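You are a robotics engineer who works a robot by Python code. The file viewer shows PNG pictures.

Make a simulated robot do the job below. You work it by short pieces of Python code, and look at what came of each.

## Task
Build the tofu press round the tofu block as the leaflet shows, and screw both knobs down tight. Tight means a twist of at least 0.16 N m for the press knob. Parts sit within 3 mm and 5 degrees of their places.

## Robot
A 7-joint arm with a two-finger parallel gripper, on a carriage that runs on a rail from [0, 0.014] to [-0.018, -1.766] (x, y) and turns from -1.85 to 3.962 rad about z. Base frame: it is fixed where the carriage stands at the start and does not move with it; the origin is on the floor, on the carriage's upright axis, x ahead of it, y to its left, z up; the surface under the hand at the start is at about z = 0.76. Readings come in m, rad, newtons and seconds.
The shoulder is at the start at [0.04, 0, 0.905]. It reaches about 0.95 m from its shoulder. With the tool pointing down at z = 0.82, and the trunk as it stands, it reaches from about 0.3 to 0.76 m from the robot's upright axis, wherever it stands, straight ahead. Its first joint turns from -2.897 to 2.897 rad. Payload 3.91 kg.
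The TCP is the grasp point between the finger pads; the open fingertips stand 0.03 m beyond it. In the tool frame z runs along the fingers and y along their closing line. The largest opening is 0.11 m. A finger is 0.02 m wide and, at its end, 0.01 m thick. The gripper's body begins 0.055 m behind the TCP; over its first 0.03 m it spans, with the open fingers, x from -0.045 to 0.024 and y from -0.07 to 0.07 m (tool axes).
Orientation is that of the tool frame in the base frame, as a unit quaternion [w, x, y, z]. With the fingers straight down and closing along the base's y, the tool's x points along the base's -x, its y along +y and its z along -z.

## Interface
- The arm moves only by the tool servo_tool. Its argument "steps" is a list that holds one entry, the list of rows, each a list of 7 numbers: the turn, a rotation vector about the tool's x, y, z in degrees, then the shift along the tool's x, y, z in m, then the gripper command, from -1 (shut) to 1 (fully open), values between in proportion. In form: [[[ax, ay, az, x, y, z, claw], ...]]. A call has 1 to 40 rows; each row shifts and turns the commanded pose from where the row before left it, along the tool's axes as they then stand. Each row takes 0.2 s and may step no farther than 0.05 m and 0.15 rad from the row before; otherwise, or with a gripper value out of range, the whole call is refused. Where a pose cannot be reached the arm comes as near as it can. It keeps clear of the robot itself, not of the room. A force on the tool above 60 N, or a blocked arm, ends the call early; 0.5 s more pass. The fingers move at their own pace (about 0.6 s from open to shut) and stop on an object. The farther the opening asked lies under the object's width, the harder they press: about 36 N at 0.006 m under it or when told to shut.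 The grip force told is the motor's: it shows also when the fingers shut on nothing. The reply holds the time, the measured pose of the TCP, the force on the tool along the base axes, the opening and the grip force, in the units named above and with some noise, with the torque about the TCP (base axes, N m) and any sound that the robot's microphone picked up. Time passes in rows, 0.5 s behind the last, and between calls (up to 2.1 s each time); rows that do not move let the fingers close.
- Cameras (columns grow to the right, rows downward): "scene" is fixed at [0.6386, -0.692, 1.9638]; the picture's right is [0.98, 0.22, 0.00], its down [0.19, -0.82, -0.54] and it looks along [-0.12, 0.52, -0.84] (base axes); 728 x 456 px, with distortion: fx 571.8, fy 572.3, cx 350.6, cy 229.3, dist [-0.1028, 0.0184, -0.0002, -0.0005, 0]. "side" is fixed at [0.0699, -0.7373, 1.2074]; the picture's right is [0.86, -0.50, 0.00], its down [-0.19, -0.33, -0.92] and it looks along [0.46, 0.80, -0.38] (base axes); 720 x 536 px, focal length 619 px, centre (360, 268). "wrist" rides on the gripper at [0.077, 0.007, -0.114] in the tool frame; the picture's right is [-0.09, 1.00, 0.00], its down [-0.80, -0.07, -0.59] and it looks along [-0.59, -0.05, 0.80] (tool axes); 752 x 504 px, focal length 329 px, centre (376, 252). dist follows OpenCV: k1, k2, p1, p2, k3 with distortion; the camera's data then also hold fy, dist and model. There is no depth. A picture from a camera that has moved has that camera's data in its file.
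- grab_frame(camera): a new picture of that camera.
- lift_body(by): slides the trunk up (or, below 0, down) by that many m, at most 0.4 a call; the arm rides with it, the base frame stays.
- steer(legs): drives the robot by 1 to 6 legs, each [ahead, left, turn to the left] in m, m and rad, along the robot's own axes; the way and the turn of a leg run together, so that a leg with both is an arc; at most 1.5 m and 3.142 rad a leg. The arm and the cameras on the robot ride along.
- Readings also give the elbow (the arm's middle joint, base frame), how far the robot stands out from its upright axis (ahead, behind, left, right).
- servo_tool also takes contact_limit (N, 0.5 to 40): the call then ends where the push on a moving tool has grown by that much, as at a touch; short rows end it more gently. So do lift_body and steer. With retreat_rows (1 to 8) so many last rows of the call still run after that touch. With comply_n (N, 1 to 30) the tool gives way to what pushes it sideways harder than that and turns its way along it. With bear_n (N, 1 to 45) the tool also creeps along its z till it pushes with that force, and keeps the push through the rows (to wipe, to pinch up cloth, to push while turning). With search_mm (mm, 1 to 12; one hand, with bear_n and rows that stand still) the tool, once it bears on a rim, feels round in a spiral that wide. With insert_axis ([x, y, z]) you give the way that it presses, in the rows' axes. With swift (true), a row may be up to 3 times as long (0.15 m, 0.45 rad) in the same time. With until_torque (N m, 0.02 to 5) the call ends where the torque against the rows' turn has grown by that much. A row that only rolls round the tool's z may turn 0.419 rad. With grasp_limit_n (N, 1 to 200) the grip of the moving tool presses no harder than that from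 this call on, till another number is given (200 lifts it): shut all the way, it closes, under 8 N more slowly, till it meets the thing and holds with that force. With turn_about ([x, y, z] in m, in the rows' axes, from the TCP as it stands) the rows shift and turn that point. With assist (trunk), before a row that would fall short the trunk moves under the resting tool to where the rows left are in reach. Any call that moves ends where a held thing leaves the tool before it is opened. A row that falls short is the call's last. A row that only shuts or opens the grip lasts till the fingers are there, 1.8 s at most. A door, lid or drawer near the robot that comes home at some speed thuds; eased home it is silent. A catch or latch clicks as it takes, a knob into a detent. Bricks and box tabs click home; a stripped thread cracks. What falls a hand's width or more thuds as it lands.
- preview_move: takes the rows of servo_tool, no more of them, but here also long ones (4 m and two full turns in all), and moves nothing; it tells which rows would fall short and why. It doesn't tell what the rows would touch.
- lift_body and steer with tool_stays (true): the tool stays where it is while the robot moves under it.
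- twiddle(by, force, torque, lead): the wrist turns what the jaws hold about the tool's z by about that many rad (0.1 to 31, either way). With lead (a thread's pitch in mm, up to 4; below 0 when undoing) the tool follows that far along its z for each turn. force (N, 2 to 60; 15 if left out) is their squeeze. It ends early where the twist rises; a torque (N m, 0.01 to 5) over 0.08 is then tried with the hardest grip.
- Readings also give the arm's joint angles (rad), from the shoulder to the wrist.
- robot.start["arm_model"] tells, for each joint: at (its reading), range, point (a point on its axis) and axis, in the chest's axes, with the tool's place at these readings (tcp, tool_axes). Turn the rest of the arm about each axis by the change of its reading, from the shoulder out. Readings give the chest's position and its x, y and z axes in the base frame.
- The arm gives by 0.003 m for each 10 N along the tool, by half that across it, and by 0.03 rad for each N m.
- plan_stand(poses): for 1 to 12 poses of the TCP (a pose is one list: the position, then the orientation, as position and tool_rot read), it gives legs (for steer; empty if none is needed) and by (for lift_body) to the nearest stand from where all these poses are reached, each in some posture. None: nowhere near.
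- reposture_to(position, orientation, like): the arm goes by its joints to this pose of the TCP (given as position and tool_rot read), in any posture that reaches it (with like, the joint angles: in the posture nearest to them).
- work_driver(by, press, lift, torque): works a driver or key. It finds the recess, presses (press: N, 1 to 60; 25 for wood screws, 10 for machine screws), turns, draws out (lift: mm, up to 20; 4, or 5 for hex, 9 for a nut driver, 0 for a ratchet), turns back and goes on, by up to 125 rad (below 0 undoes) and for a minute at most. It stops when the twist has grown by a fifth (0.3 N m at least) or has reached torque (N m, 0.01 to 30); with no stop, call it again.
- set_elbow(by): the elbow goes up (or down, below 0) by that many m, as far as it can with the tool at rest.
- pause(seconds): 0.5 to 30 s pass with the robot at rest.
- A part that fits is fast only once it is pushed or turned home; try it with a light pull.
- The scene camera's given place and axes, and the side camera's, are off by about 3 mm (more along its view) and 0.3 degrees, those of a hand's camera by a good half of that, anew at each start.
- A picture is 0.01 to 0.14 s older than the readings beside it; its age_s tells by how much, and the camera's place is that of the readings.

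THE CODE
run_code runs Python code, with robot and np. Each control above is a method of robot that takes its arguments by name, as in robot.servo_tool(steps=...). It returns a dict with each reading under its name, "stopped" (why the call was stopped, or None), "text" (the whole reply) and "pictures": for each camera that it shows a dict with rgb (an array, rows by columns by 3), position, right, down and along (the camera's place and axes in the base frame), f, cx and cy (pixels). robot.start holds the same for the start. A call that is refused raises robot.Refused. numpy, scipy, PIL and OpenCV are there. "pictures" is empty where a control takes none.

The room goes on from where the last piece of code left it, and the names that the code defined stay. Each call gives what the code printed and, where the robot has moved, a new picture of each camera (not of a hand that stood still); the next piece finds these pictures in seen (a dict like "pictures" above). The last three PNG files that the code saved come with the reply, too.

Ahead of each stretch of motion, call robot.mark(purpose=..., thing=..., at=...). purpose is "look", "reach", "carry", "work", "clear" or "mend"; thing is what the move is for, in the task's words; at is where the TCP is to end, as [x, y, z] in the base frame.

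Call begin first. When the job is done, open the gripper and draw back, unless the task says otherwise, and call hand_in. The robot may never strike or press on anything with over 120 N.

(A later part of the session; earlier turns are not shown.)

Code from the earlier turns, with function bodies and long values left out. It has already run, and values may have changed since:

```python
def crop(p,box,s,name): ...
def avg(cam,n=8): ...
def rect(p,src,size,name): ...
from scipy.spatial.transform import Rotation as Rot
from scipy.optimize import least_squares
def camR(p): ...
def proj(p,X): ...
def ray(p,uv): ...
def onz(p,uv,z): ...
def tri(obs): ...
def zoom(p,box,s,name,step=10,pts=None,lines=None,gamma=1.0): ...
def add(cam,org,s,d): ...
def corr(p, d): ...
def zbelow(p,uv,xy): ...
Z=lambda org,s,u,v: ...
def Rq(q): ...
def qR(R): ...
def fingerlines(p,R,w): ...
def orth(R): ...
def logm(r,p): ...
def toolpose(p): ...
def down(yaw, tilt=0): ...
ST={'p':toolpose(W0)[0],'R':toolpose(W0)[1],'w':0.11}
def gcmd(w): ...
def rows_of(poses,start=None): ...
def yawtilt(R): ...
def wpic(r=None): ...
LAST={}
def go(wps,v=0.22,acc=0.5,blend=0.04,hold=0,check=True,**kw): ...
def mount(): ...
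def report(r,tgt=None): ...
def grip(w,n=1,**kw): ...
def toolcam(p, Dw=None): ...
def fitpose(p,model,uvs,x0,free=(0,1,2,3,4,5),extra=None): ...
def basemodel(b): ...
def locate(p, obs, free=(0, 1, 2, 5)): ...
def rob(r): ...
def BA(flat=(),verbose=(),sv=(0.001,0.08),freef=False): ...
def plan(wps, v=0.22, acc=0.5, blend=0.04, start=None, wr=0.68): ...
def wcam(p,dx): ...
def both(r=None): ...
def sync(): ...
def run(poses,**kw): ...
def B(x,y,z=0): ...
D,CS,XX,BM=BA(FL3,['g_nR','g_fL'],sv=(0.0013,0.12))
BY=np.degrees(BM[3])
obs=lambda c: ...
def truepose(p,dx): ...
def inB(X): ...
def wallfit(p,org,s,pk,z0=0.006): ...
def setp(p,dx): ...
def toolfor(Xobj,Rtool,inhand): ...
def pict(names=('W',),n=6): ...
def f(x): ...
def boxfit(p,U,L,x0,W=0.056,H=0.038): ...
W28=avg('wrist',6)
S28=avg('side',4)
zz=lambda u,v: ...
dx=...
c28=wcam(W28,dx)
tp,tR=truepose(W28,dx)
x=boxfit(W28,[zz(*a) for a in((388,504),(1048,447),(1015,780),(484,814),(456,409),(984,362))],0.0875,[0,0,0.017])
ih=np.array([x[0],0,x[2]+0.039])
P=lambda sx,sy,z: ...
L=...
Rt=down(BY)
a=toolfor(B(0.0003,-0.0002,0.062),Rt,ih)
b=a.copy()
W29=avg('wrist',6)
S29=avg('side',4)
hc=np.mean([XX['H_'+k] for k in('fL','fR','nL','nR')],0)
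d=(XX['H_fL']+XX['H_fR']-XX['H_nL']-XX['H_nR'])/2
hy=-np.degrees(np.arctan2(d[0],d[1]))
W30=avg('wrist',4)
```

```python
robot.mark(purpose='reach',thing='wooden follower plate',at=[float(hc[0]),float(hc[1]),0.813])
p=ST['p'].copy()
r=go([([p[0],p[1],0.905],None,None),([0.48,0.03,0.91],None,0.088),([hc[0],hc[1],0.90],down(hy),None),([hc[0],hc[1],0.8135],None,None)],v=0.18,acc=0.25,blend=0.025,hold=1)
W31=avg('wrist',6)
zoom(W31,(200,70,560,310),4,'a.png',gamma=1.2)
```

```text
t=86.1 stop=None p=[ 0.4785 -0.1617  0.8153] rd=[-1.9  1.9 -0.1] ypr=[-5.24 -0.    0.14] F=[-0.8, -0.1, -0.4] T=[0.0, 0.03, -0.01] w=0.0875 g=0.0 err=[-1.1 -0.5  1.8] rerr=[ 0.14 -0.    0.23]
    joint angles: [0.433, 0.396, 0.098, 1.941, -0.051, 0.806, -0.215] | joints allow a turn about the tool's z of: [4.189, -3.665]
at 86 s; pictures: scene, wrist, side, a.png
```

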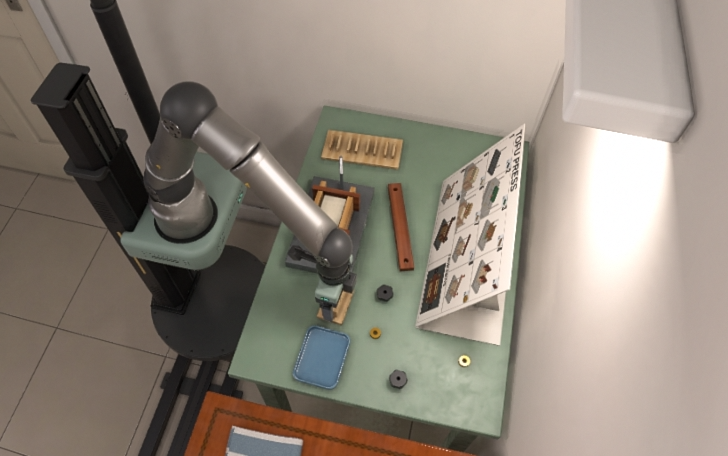

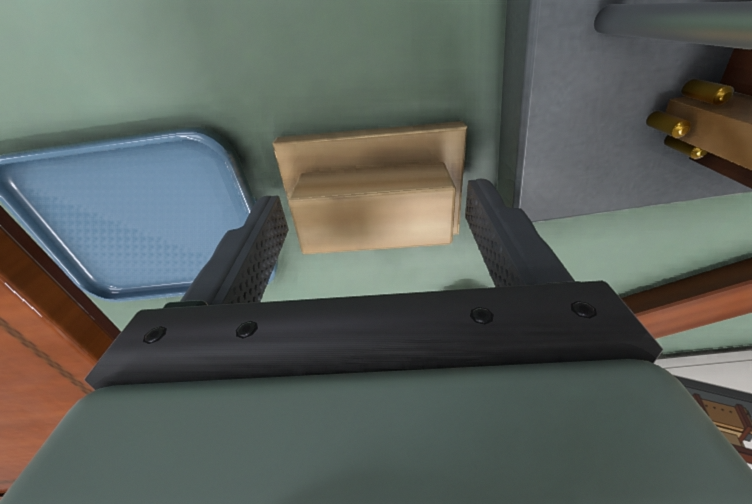

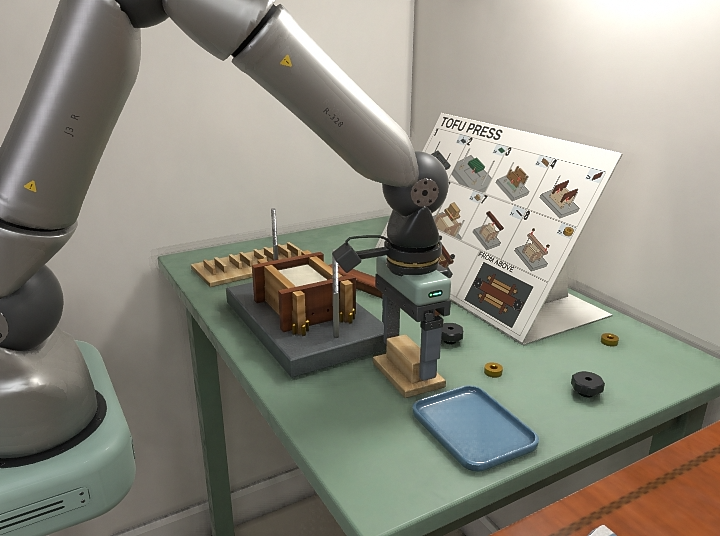

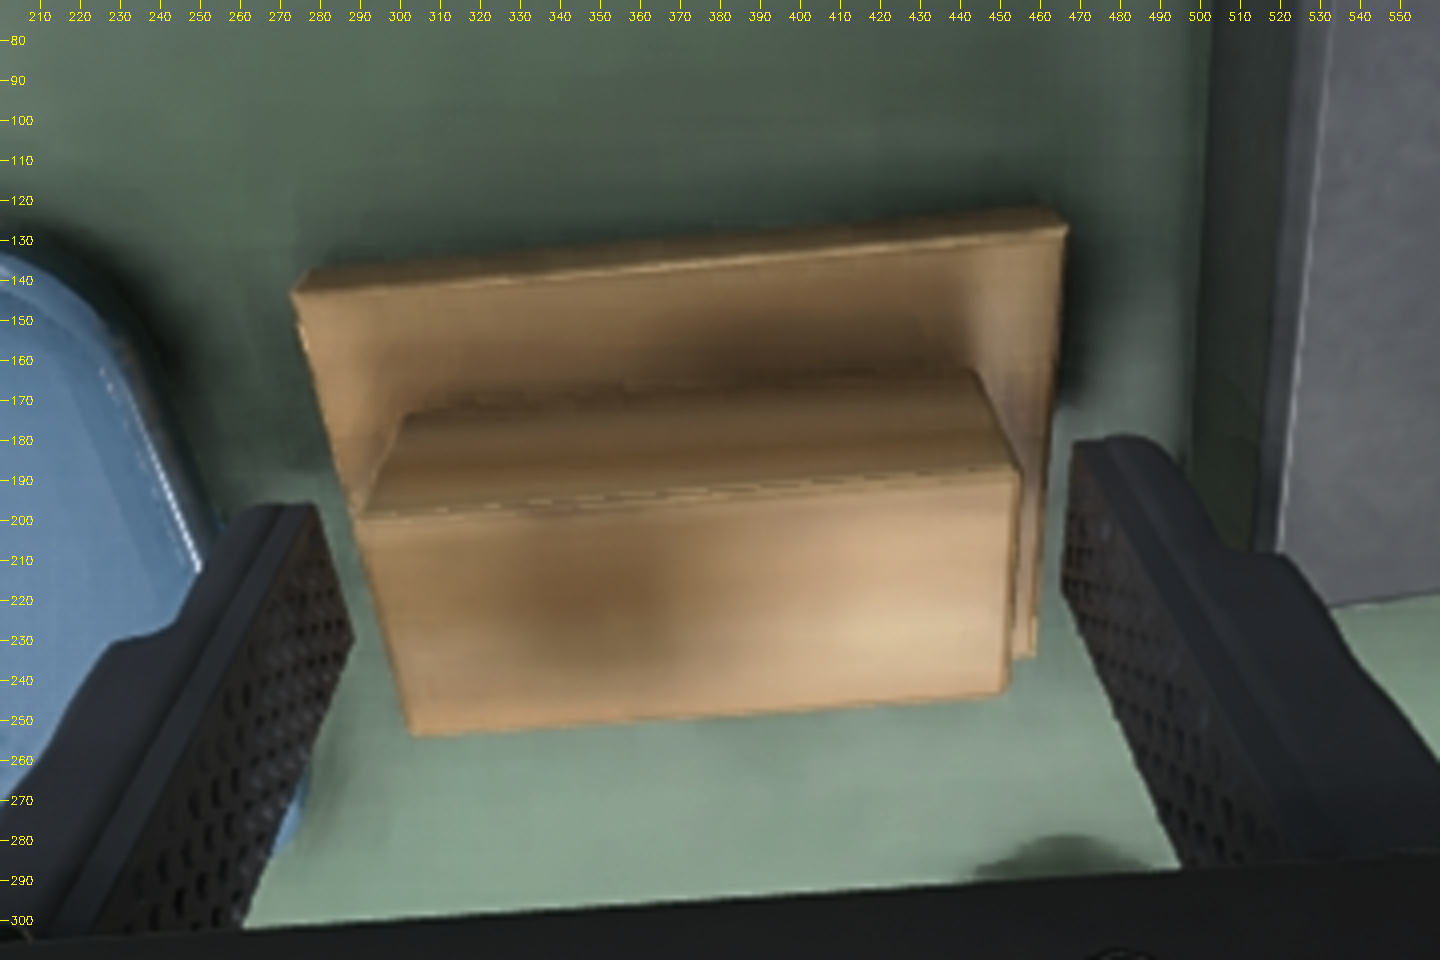

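```python
r=grip(0.0,grasp_limit_n=200)
robot.mark(purpose='carry',thing='wooden follower plate',at=[float(v) for v in B(0,0,0.10)])
p=ST['p'].copy();t=B(0,0)
r=go([([p[0]+0.002,p[1],0.90],None,None),([0.483,-0.10,0.927],down(BY),None),([0.478,t[1],0.927],None,None),([t[0]+0.001,t[1],0.924],None,None),([t[0]+0.001,t[1],0.912],None,None)],v=0.15,acc=0.2,blend=0.03,hold=2)
W32=avg('wrist',6);S32=avg('side',4)
zoom(corr(W32,D['W']),(180,20,560,290),4,'a.png',gamma=0.9,pts=[XX[k] for k in XX if k[:2] in('pn','pf')])
```

```text
t=87.1 stop=None p=[ 0.4785 -0.1617  0.8155] rd=[-2.   2.  -0.1] ypr=[-5.26 -0.02  0.1 ] F=[-0.7, -0.6, -1.3] T=[-0.01, 0.03, -0.02] w=0.0711 g=35.8 err=[-1.2 -0.5  2. ] rerr=[ 0.1  -0.02  0.21]
    mean force: [-0.14, -0.04, 0.0] | joint angles: [0.433, 0.396, 0.098, 1.941, -0.051, 0.806, -0.215] | joints allow a turn about the tool's z of: [4.189, -3.665]
t=90.8 stop=None p=[0.4209 0.0337 0.9113] rd=[ 0.5  0.3 -0.1] ypr=[-1.   -0.03 -0.03] F=[-0.1, 0.2, -1.8] T=[0.06, -0.01, 0.01] w=0.0711 g=36.1 err=[-2.1 -0.1 -0.7] rerr=[-0.03 -0.03 -0.3 ]
    mean force: [0.1, 0.14, -1.05] | joint angles: [0.148, 0.065, 0.248, 2.093, -0.021, 0.984, 0.127] | joints allow a turn about the tool's z of: [2.793, -3.142]
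at 91 s; pictures: scene, wrist, side, a.png
```

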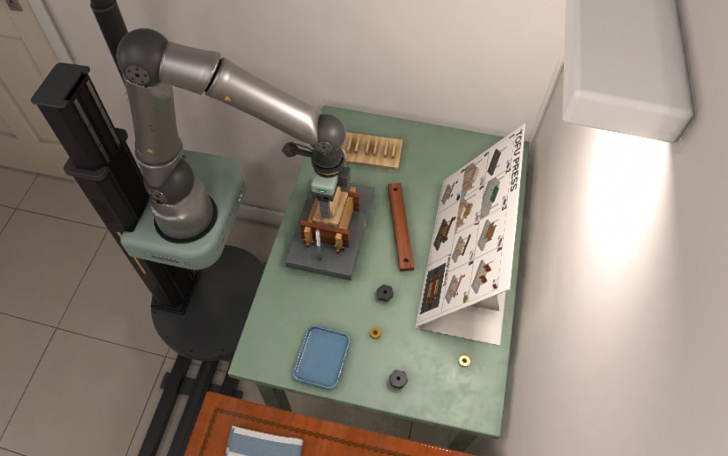

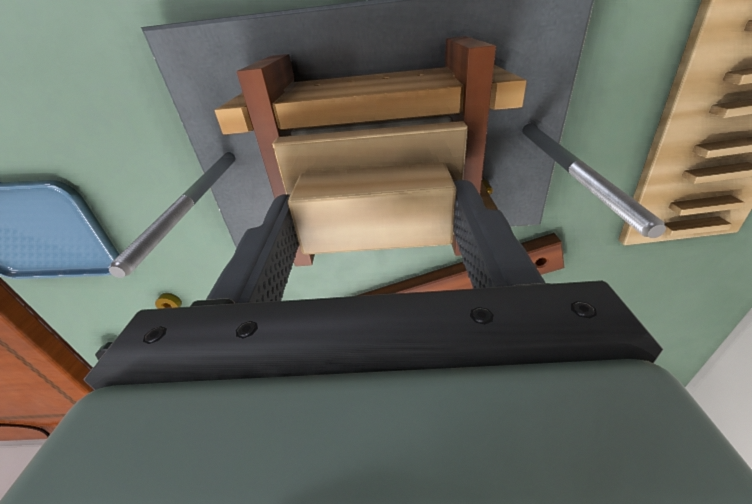

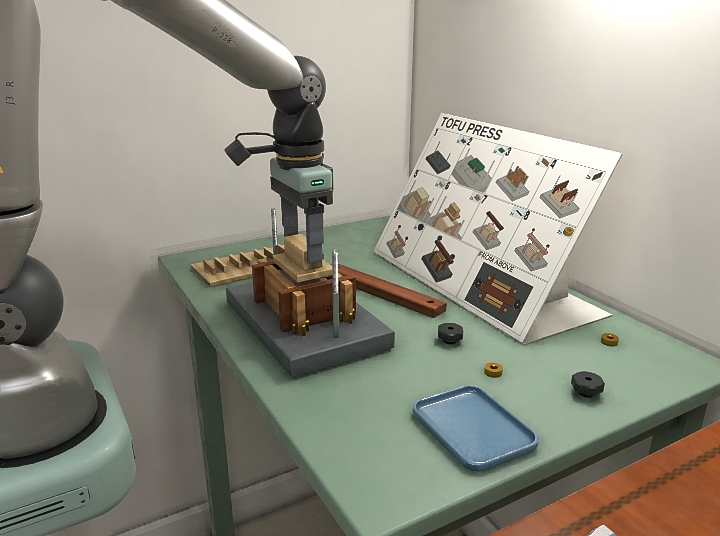

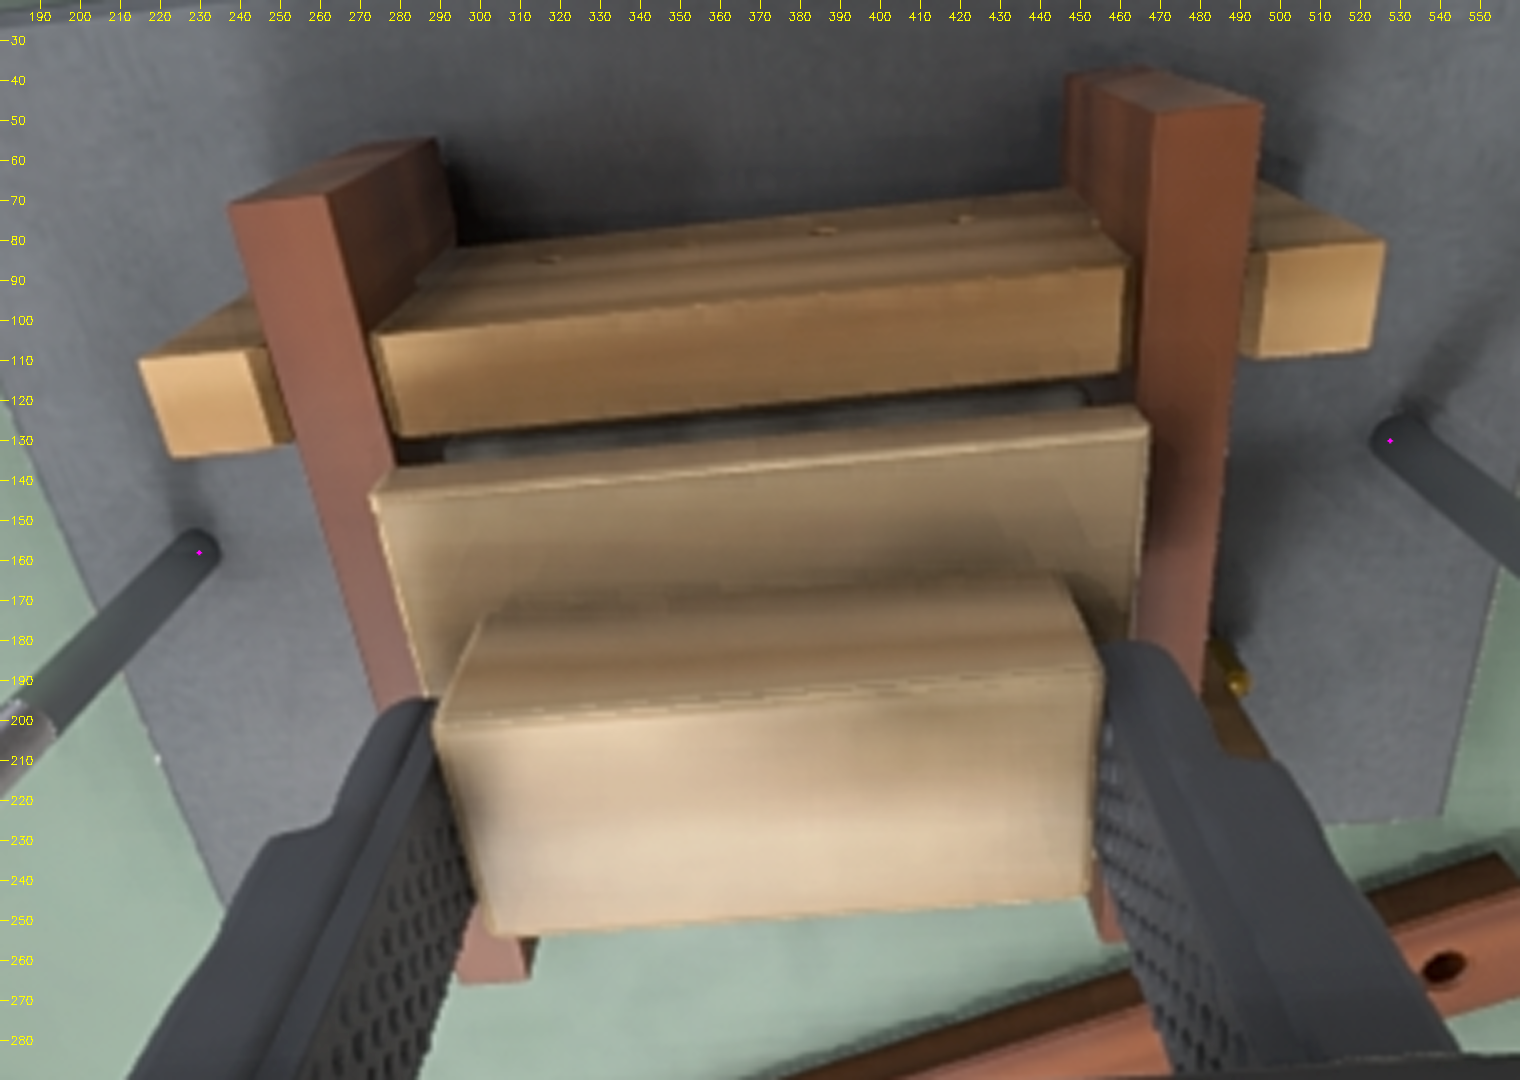

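```python
zz=lambda u,v:Z((180,20),4,u,v)
WALLPTS=[(-.0426,-.0749),(-.0309,-.075),(-.0426,.0749),(-.0307,.0749),(-.0575,.0468),(-.0574,.0588),(-.058,-.0582),(-.0581,-.0468)]
dx=locate(W32,[('pn_b',zz(197,551)),('pf_b',zz(1396,440)),('pn_t',np.array([118.0,271.0])),('pf_t',np.array([656.0,231.3]))]+[(B(x,y,0.059),zz(*uv)) for (x,y),uv in zip(WALLPTS,((138,358),(170,458),(1385,239),(1370,348),(1155,113),(1263,103),(229,203),(326,194)))])
c32=wcam(W32,dx);tp,tR=truepose(W32,dx)
print([(inB(onz(c32,zz(*a),BM[2]+0.059))[:2]*1000).round(1).tolist() for a in((408,438),(1118,373),(461,984),(530,979),(395,463))])
T=toolcam(W32)
def f(x):
    cx,cy,z,yw,pl,pw,hh,th=x;R=Rot.from_euler('z',yw);hl=0.0355;hw=0.0148
    m=np.array([[hw,-hl,0],[hw,hl,0],[-hw,hl,0],[-hw,-hl,0],[pw,-pl,hh],[pw,pl,hh],[pw,-pl,hh+th],[pw,pl,hh+th],[hw,-hl,hh],[hw,hl,hh]])
    U=np.array([zz(*a) for a in((433,727),(1104,670),(1088,897),(491,938),(368,495),(1151,427),(390,468),(1134,405),(487,615),(1062,574))])
    return (proj(T,R.apply(m)+[cx,cy,z])-U).ravel()
q=least_squares(f,[0,0,0.015,0,0.0455,0.0295,0.03,0.009],x_scale=0.001);print((q.x*1000).round(1),q.fun.round(1))
ih=np.array([q.x[0],0,q.x[2]+q.x[6]+q.x[7]])
for sx in(1,-1):
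    for sy in(-1,1): print((inB(tp+tR.apply(ih+[sx*0.0295,sy*0.0455,0]))*1000).round(1))
P=lambda sx,sy,z:tp+tR.apply(ih+[sx*0.0295,sy*0.0455,z])
L=[(P(sx,sy,0),P(sx,sy,-0.009)) for sx,sy in((1,1),(1,-1),(-1,-1))]+[(P(1,1,z),P(1,-1,z)) for z in(0,-.009)]+[(P(-1,-1,z),P(1,-1,z)) for z in(0,-.009)]
zoom(corr(S32,D['S']),(255,215,355,300),8,'c.png',lines=L)
```

```text
locate d= [ 0.9 -0.3 -0. ] [ 0.04 -0.01  0.22] rms 0.56 -> [0.4219 0.0334 0.9113] [-0.78 -0.05  0.01]
[[-30.6, -44.5], [-30.3, 44.6], [57.5, -58.8], [57.5, -47.1], [-27.7, -47.0]]
[-2.2  0.  16.2  5.2 45.3 30.9 27.5  9.7] [ 0.6 -1.4 -0.1  0.1  0.   0.9  0.9  0.7  0.4 -0.1  0.3  0.2 -0.2  0.1
 -0.1 -0.2 -1.1  0.6 -0.7 -0.7]
[-27.5 -45.9  66.3]
[-27.3  45.1  66.3]
[ 31.5 -46.   66.3]
[31.7 45.  66.3]
at 91 s; pictures: c.png
```

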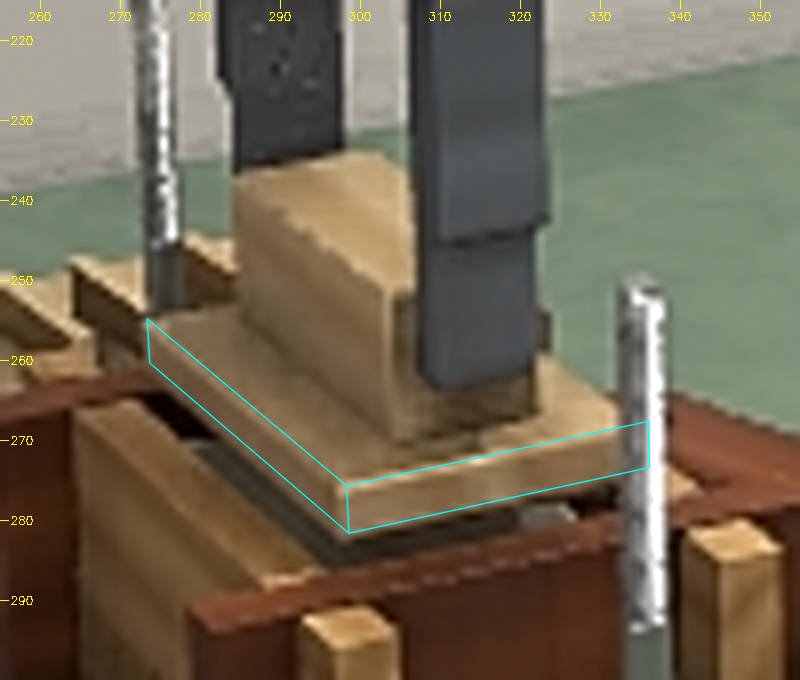

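```python
setp(W32,dx)
ih=np.array([-0.0010,0,0.0534]);Rt=down(BY+0.1)
r=go([(toolfor(B(0.0001,0,0.0625),Rt,ih),Rt,None),(toolfor(B(0.0001,0,0.041),Rt,ih),None,None)],v=0.015,acc=0.06,blend=0.001,contact_limit=4)
W33=avg('wrist',6);S33=avg('side',4)
zoom(W33,(180,20,560,290),3,'a.png',gamma=0.9)
zoom(S33,(235,200,380,345),6,'b.png',gamma=0.9)
```

```text
t=92.8 stop=stopped in row 8: the force on the tool changed by as much as was asked; the commanded pose now lies on the row's line, as far along as the tool got p=[0.4222 0.0327 0.8978] rd=[ 0.6 -0.4 -1.7] ypr=[-0.48 -0.08  0.08] F=[0.5, -0.6, -0.2] T=[0.08, 0.05, 0.01] w=0.0711 g=36.0 err=[ 1.  -1.1 11.8] rerr=[ 0.08 -0.08  0.11]
    joint angles: [0.148, 0.086, 0.246, 2.112, -0.026, 0.946, 0.122] | joints allow a turn about the tool's z of: [2.793, -3.142] | stopped in row 8: the force on the tool changed by as much as was asked; the commanded pose now lies on the row's line, as far along as the tool got
at 93 s; pictures: scene, wrist, side, a.png, b.png
```

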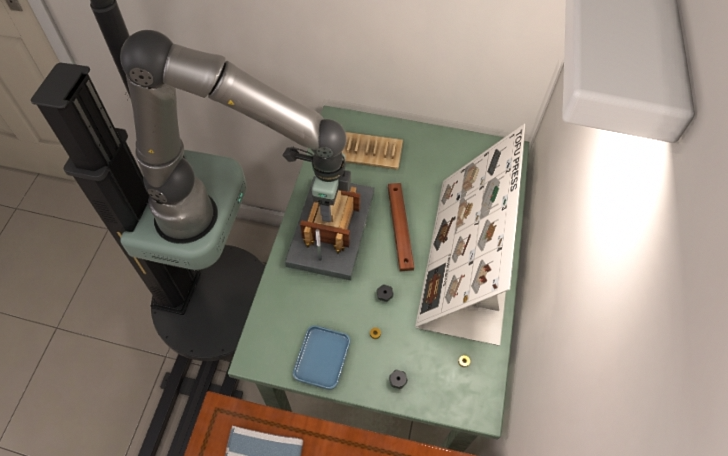

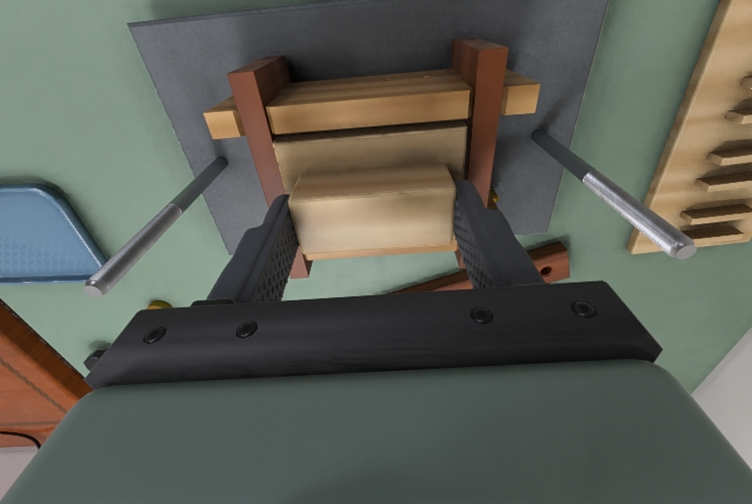

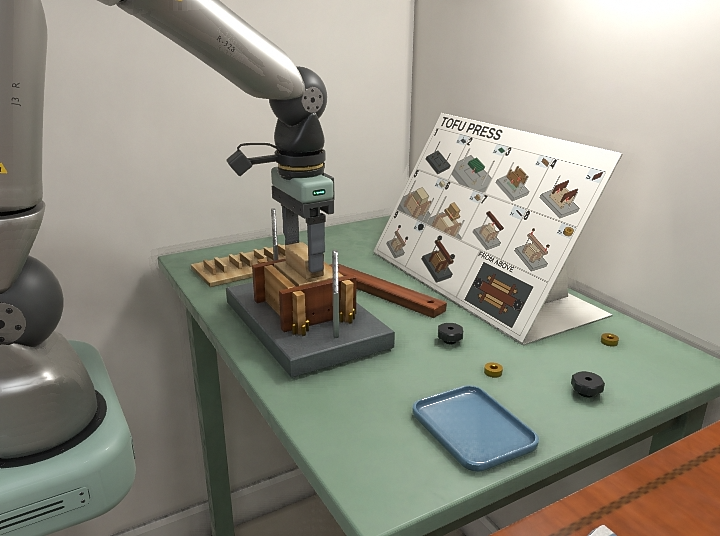

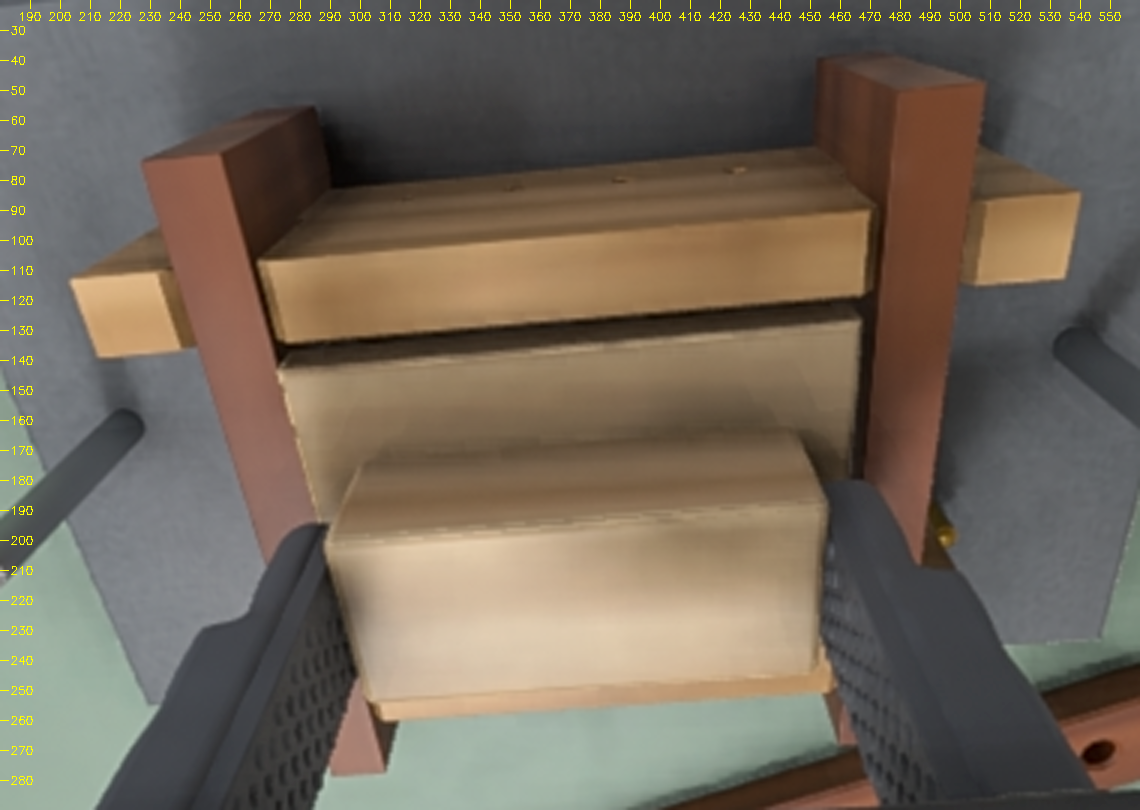

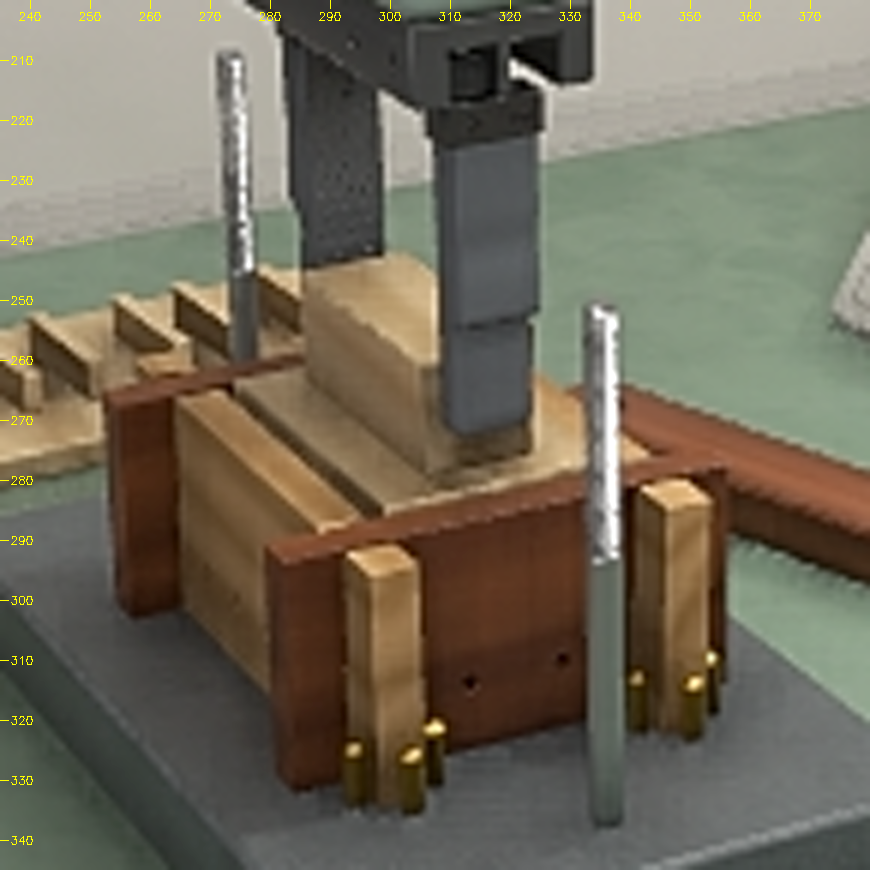

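```python
zz=lambda u,v:Z((180,20),3,u,v)
dx=locate(W33,[('pn_b',zz(125,427)),('pf_b',zz(1075,347)),('pn_t',np.array([93.0,290.5])),('pf_t',np.array([686.0,252.3]))]+[(B(x,y,0.059),zz(*uv)) for (x,y),uv in zip(WALLPTS[:6],((71,280),(97,357),(1081,192),(1065,278),(897,92),(985,82)))])
c33=wcam(W33,dx);tp,tR=truepose(W33,dx)
print('walls',[(inB(onz(c33,zz(*a),BM[2]+0.059))[:2]*1000).round(1).tolist() for a in((142,160),(221,153),(287,343),(864,294),(331,775),(386,771),(384,719),(831,691),(866,470),(278,365))])
print('plate',[(inB(onz(c33,zz(*a),tp[2]-0.0445))*1000).round(1).tolist() for a in((279,369),(861,318),(852,478),(318,520))])
print((inB(tp+tR.apply(ih))*1000).round(1))
# tofu top from the earlier picture
c30=wcam(W30,np.array([0.0005,-0.0003,-0.001,0,0,0]));z2=lambda u,v:Z((130,0),2.4,u,v)
for z in(0.046,0.048,0.05,0.052): print(z,[(inB(onz(c30,z2(*a),BM[2]+z))[:2]*1000).round(1).tolist() for a in((410,577),(785,548),(352,345),(800,308))])
```

```text
locate d= [ 0.7 -0.1  0. ] [0.04 0.08 0.2 ] rms 0.65 -> [0.4229 0.0326 0.8978] [-0.28  0.01  0.12]
walls [[-57.6, -58.7], [-57.5, -47.3], [-30.9, -45.0], [-30.9, 44.7], [58.0, -59.2], [57.8, -47.4], [44.1, -45.0], [44.6, 44.6], [-2.0, 47.5], [-27.6, -47.3]]
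plate [[-27.8, -46.4, 61.8], [-28.2, 43.9, 61.8], [-2.0, 44.5, 61.8], [-1.8, -46.6, 61.8]]
[ 1.8 -1.1 52.9]
0.046 [[29.8, -44.9], [29.9, 43.8], [-25.8, -43.6], [-24.9, 43.6]]
0.048 [[28.5, -44.2], [28.5, 43.4], [-26.4, -43.0], [-25.5, 43.1]]
0.05 [[27.1, -43.5], [27.2, 42.9], [-27.0, -42.3], [-26.1, 42.7]]
0.052 [[25.8, -42.8], [25.9, 42.4], [-27.6, -41.6], [-26.7, 42.2]]
at 93 s; pictures: none, as the robot has not moved
```

```python
setp(W33,dx)
Rt=down(BY+0.2)
r=go([(toolfor(B(0.0005,-0.0001,0.0522),Rt,ih),Rt,None),(toolfor(B(0.0004,-0.0001,0.042),Rt,ih),None,None)],v=0.01,acc=0.05,blend=0.0005,contact_limit=5)
W34=avg('wrist',6);S34=avg('side',4)
zoom(S34,(235,200,380,345),6,'b.png',gamma=0.9)
```

```text
t=94.2 stop=stopped in row 4: the force on the tool changed by as much as was asked; the commanded pose now lies on the row's line, as far along as the tool got p=[0.4205 0.0349 0.8977] rd=[-0.3 -0.6 -1. ] ypr=[-0.55 -0.03 -0.  ] F=[0.0, 0.4, -0.2] T=[0.05, 0.02, -0.01] w=0.0711 g=36.0 err=[-1.   1.1 10.7] rerr=[-0.   -0.03 -0.06]
    joint angles: [0.145, 0.082, 0.248, 2.115, -0.024, 0.946, 0.126] | joints allow a turn about the tool's z of: [2.793, -3.142] | stopped in row 4: the force on the tool changed by as much as was asked; the commanded pose now lies on the row's line, as far along as the tool got
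at 94 s; pictures: scene, wrist, side, b.png
```

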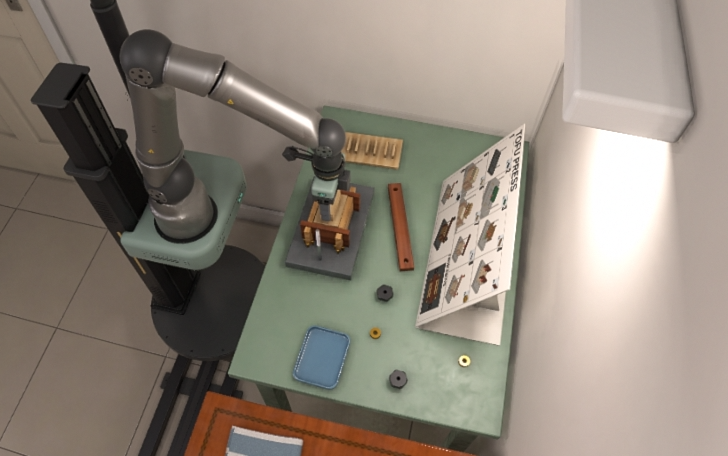

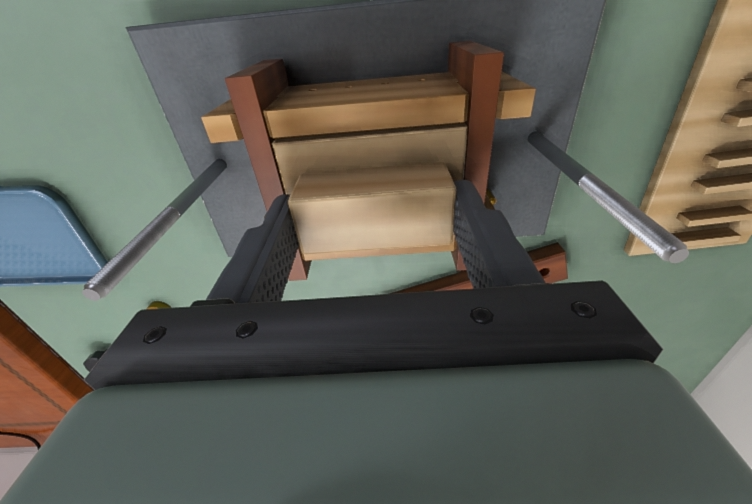

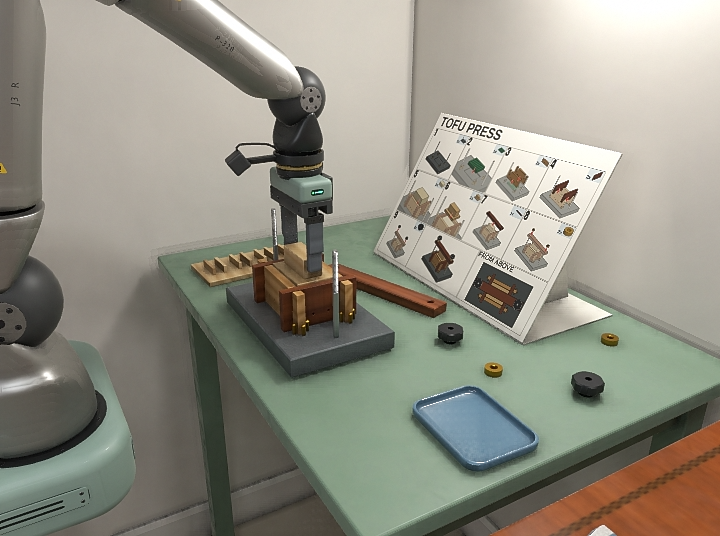

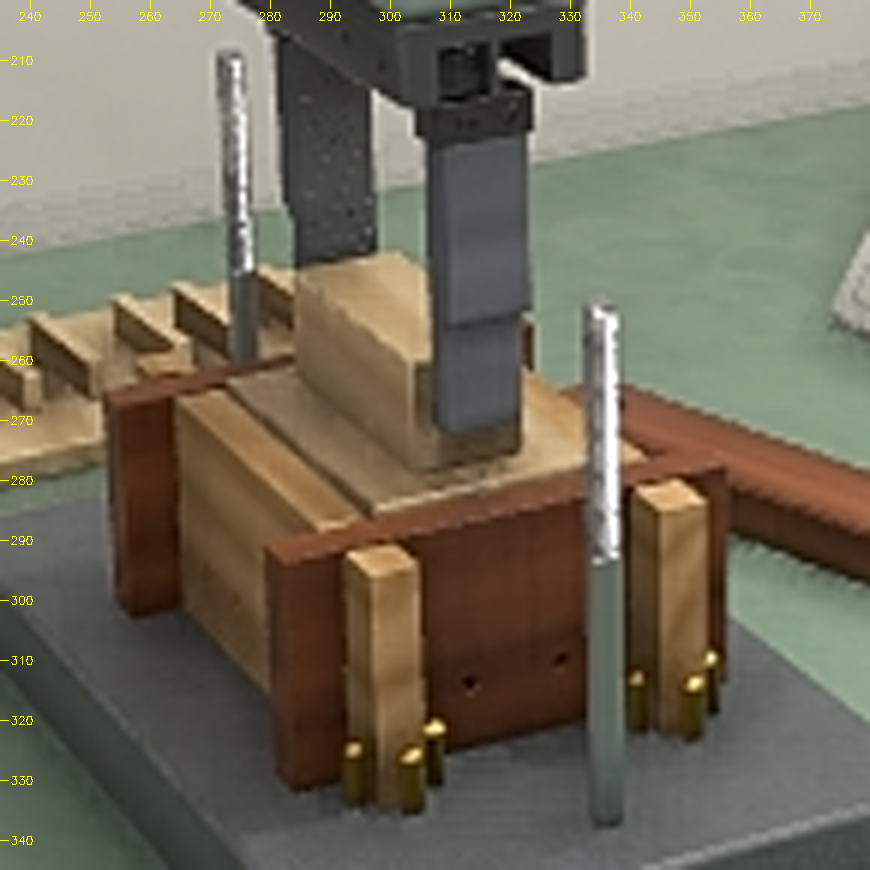

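```python
hn,hf=XX['B_hn'],XX['B_hf'];u=(hf-hn)/np.linalg.norm(hf-hn);byaw=np.degrees(np.arctan2(u[1],u[0]));gp=hn+0.064*u;print(hn,hf,np.linalg.norm(hf-hn),byaw,gp)
robot.mark(purpose='clear',thing='wooden follower plate',at=[0.421,0.034,0.93])
p=ST['p'].copy()
r=grip(0.085)
robot.mark(purpose='reach',thing='press bar',at=[float(gp[0]),float(gp[1]),0.795])
r=go([([p[0],p[1],0.935],None,None),([0.50,0.036,0.935],down(35),0.056),([gp[0],gp[1],0.87],down(byaw),None),([gp[0],gp[1],0.7965],None,None)],v=0.18,acc=0.25,blend=0.025,hold=1)
W35=avg('wrist',6);S35=avg('side',4)
zoom(W35,(260,0,480,300),4,'a.png',gamma=0.8)
zoom(corr(S35,D['S']),(350,250,470,330),8,'b.png',lines=fingerlines(LAST['p'],LAST['R'],0.056),gamma=0.8)
```

```text
[ 0.61814167 -0.02220268  0.7761118 ] [0.55580117 0.17841427 0.77600603] 0.21007976653931282 107.26231710729287 [0.59914988 0.03891451 0.77607958]
t=94.7 stop=None p=[0.4205 0.0349 0.8977] rd=[-0.4 -0.6 -1. ] ypr=[-0.55 -0.02  0.  ] F=[0.7, 0.1, 0.8] T=[-0.03, -0.01, 0.0] w=0.0849 g=0.0 err=[0.1 0.3 0.5] rerr=[0.01 0.01 0.  ]
    mean force: [-0.01, 0.02, -0.08] | joint angles: [0.145, 0.082, 0.248, 2.115, -0.024, 0.946, 0.126] | joints allow a turn about the tool's z of: [2.793, -3.142]
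t=99.2 stop=None p=[0.6032 0.0374 0.7948] rd=[-0.7  1.2 -0.8] ypr=[ 1.0695e+02  1.6000e-01 -1.0000e-01] F=[-0.2, 1.2, -0.7] T=[0.03, -0.02, 0.03] w=0.0565 g=0.2 err=[ 4.1 -1.5 -1.7] rerr=[-0.1   0.16 -0.32]
    joint angles: [0.236, 0.674, 0.435, 1.593, -0.33, 0.949, -1.557] | joints allow a turn about the tool's z of: [5.585, -1.92]
at 99 s; pictures: scene, wrist, side, a.png, b.png
```

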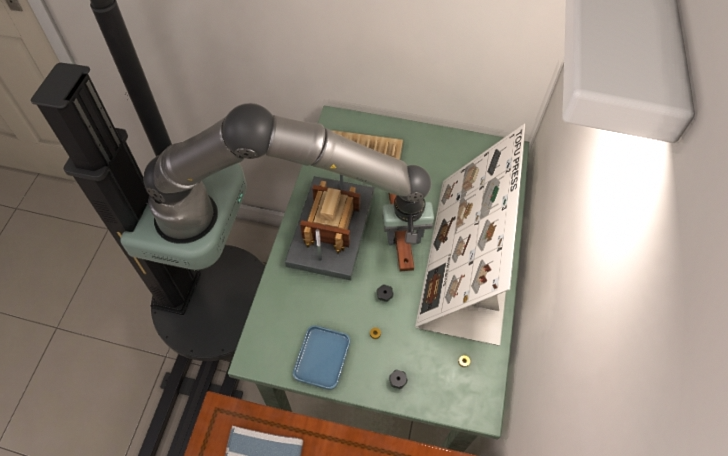

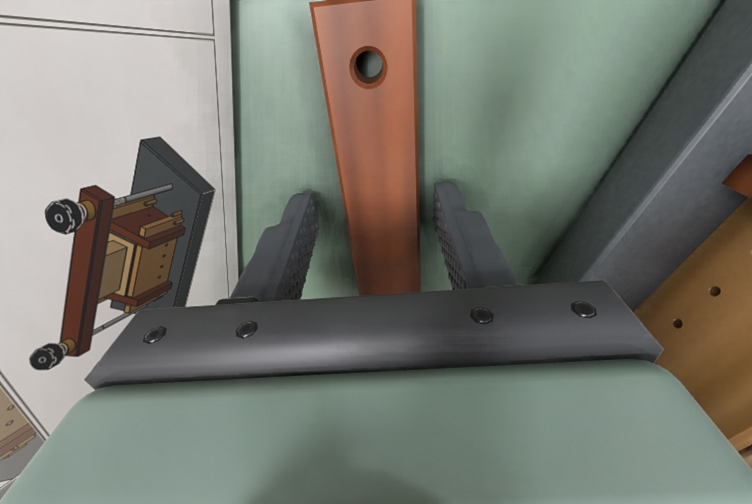

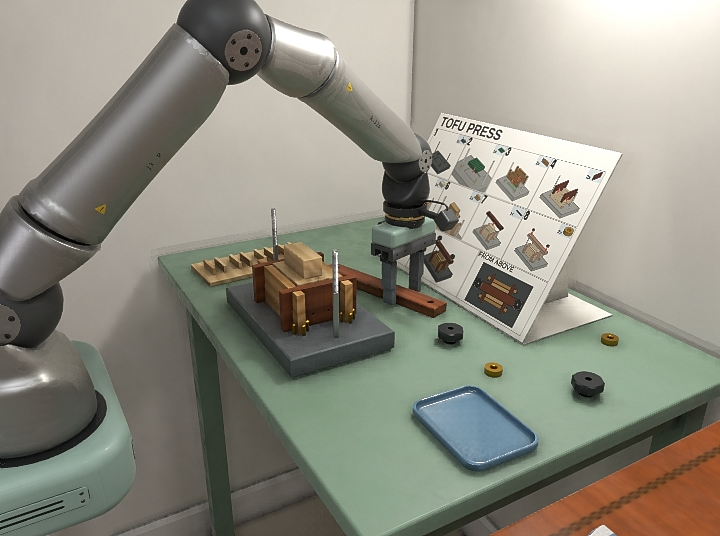

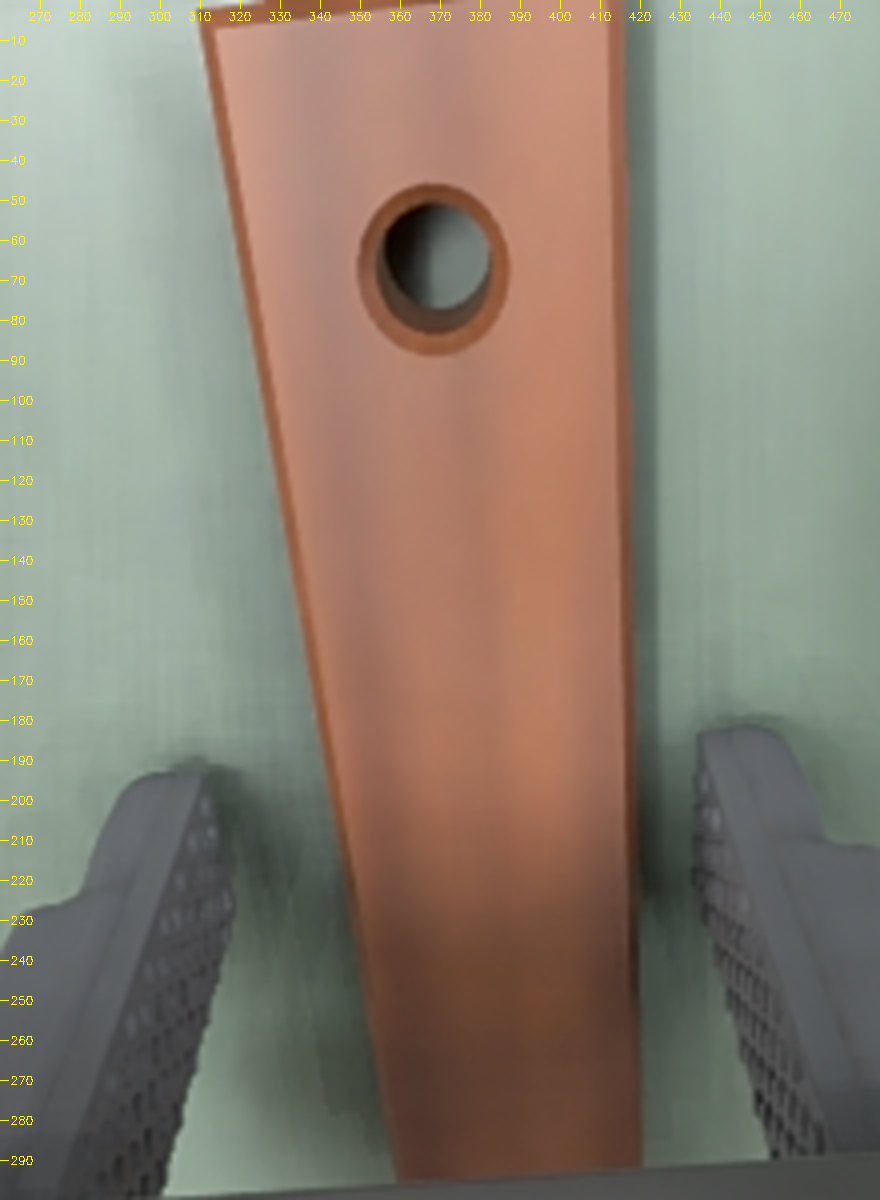

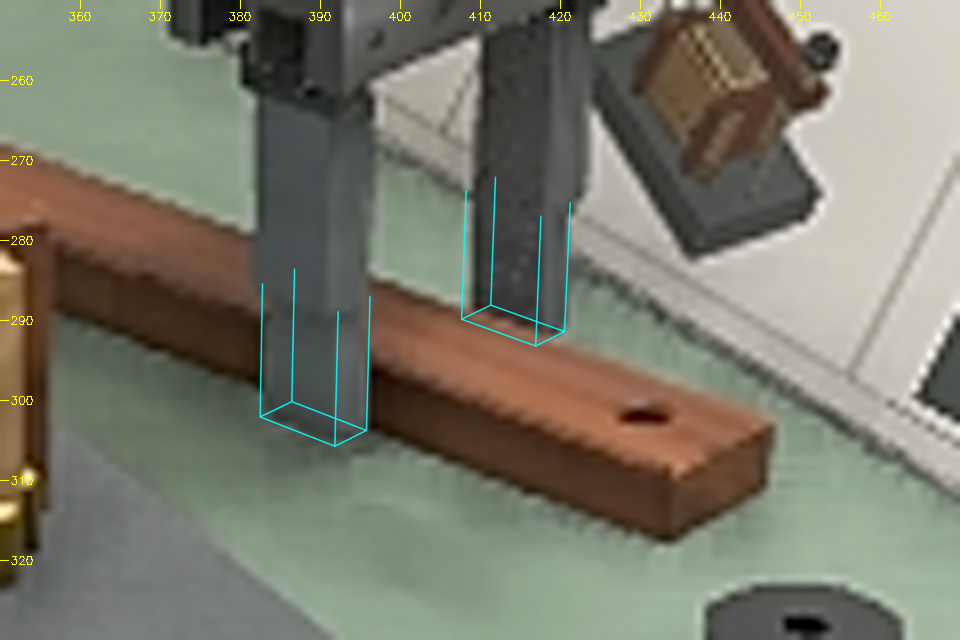

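```python
T=toolcam(W35);zz=lambda u,v:Z((260,0),4,u,v)
def ontool(T,uv,z): d=ray(T,uv);return T['position']+d*(z-T['position'][2])/d[2]
for z in(0.017,0.019):
    P=[ontool(T,zz(*a),z)*1000 for a in((200,28),(624,28),(398,1180),(642,1165),(357,270),(511,268),(434,183),(436,356))]
    print(z,'width',(P[1]-P[0])[1].round(1),(P[3]-P[2])[1].round(1),'mid',((P[0]+P[1])/2).round(1),((P[2]+P[3])/2).round(1),'hole',((P[6]+P[7])/2).round(1),((P[4]+P[5])/2).round(1),np.linalg.norm(P[4]-P[5]).round(1))
p=ST['p']+ST['R'].apply([0,0.0028,0])
r=run([(p,ST['R'],0.056),(p,ST['R'],0.056),(p,ST['R'],0.0)])
W36=avg('wrist',6)
zoom(W36,(260,0,480,300),4,'a.png',gamma=0.8)
```

```text
0.017 width 32.7 32.4 mid [76.   3.7 17. ] [-46.4   4.2  17. ] hole [59.2  3.7 17. ] [59.5  3.7 17. ] 13.1
0.019 width 33.3 32.9 mid [76.   3.6 19. ] [-48.3   4.2  19. ] hole [59.   3.7 19. ] [59.2  3.6 19. ] 13.3
t=100.4 stop=None p=[0.5985 0.0371 0.7943] rd=[-0.6 -0.8  0.1] ypr=[ 1.0704e+02  6.0000e-02 -1.8000e-01] F=[-0.1, 0.2, -0.5] T=[0.01, 0.0, 0.0] w=0.0331 g=36.0 err=[ 2.  -1.  -2.2] rerr=[-0.18  0.06 -0.22]
    mean force: [0.34, -0.33, -0.13] | joint angles: [0.241, 0.665, 0.436, 1.611, -0.328, 0.939, -1.557] | joints allow a turn about the tool's z of: [5.585, -1.92]
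at 100 s; pictures: scene, wrist, side, a.png
```

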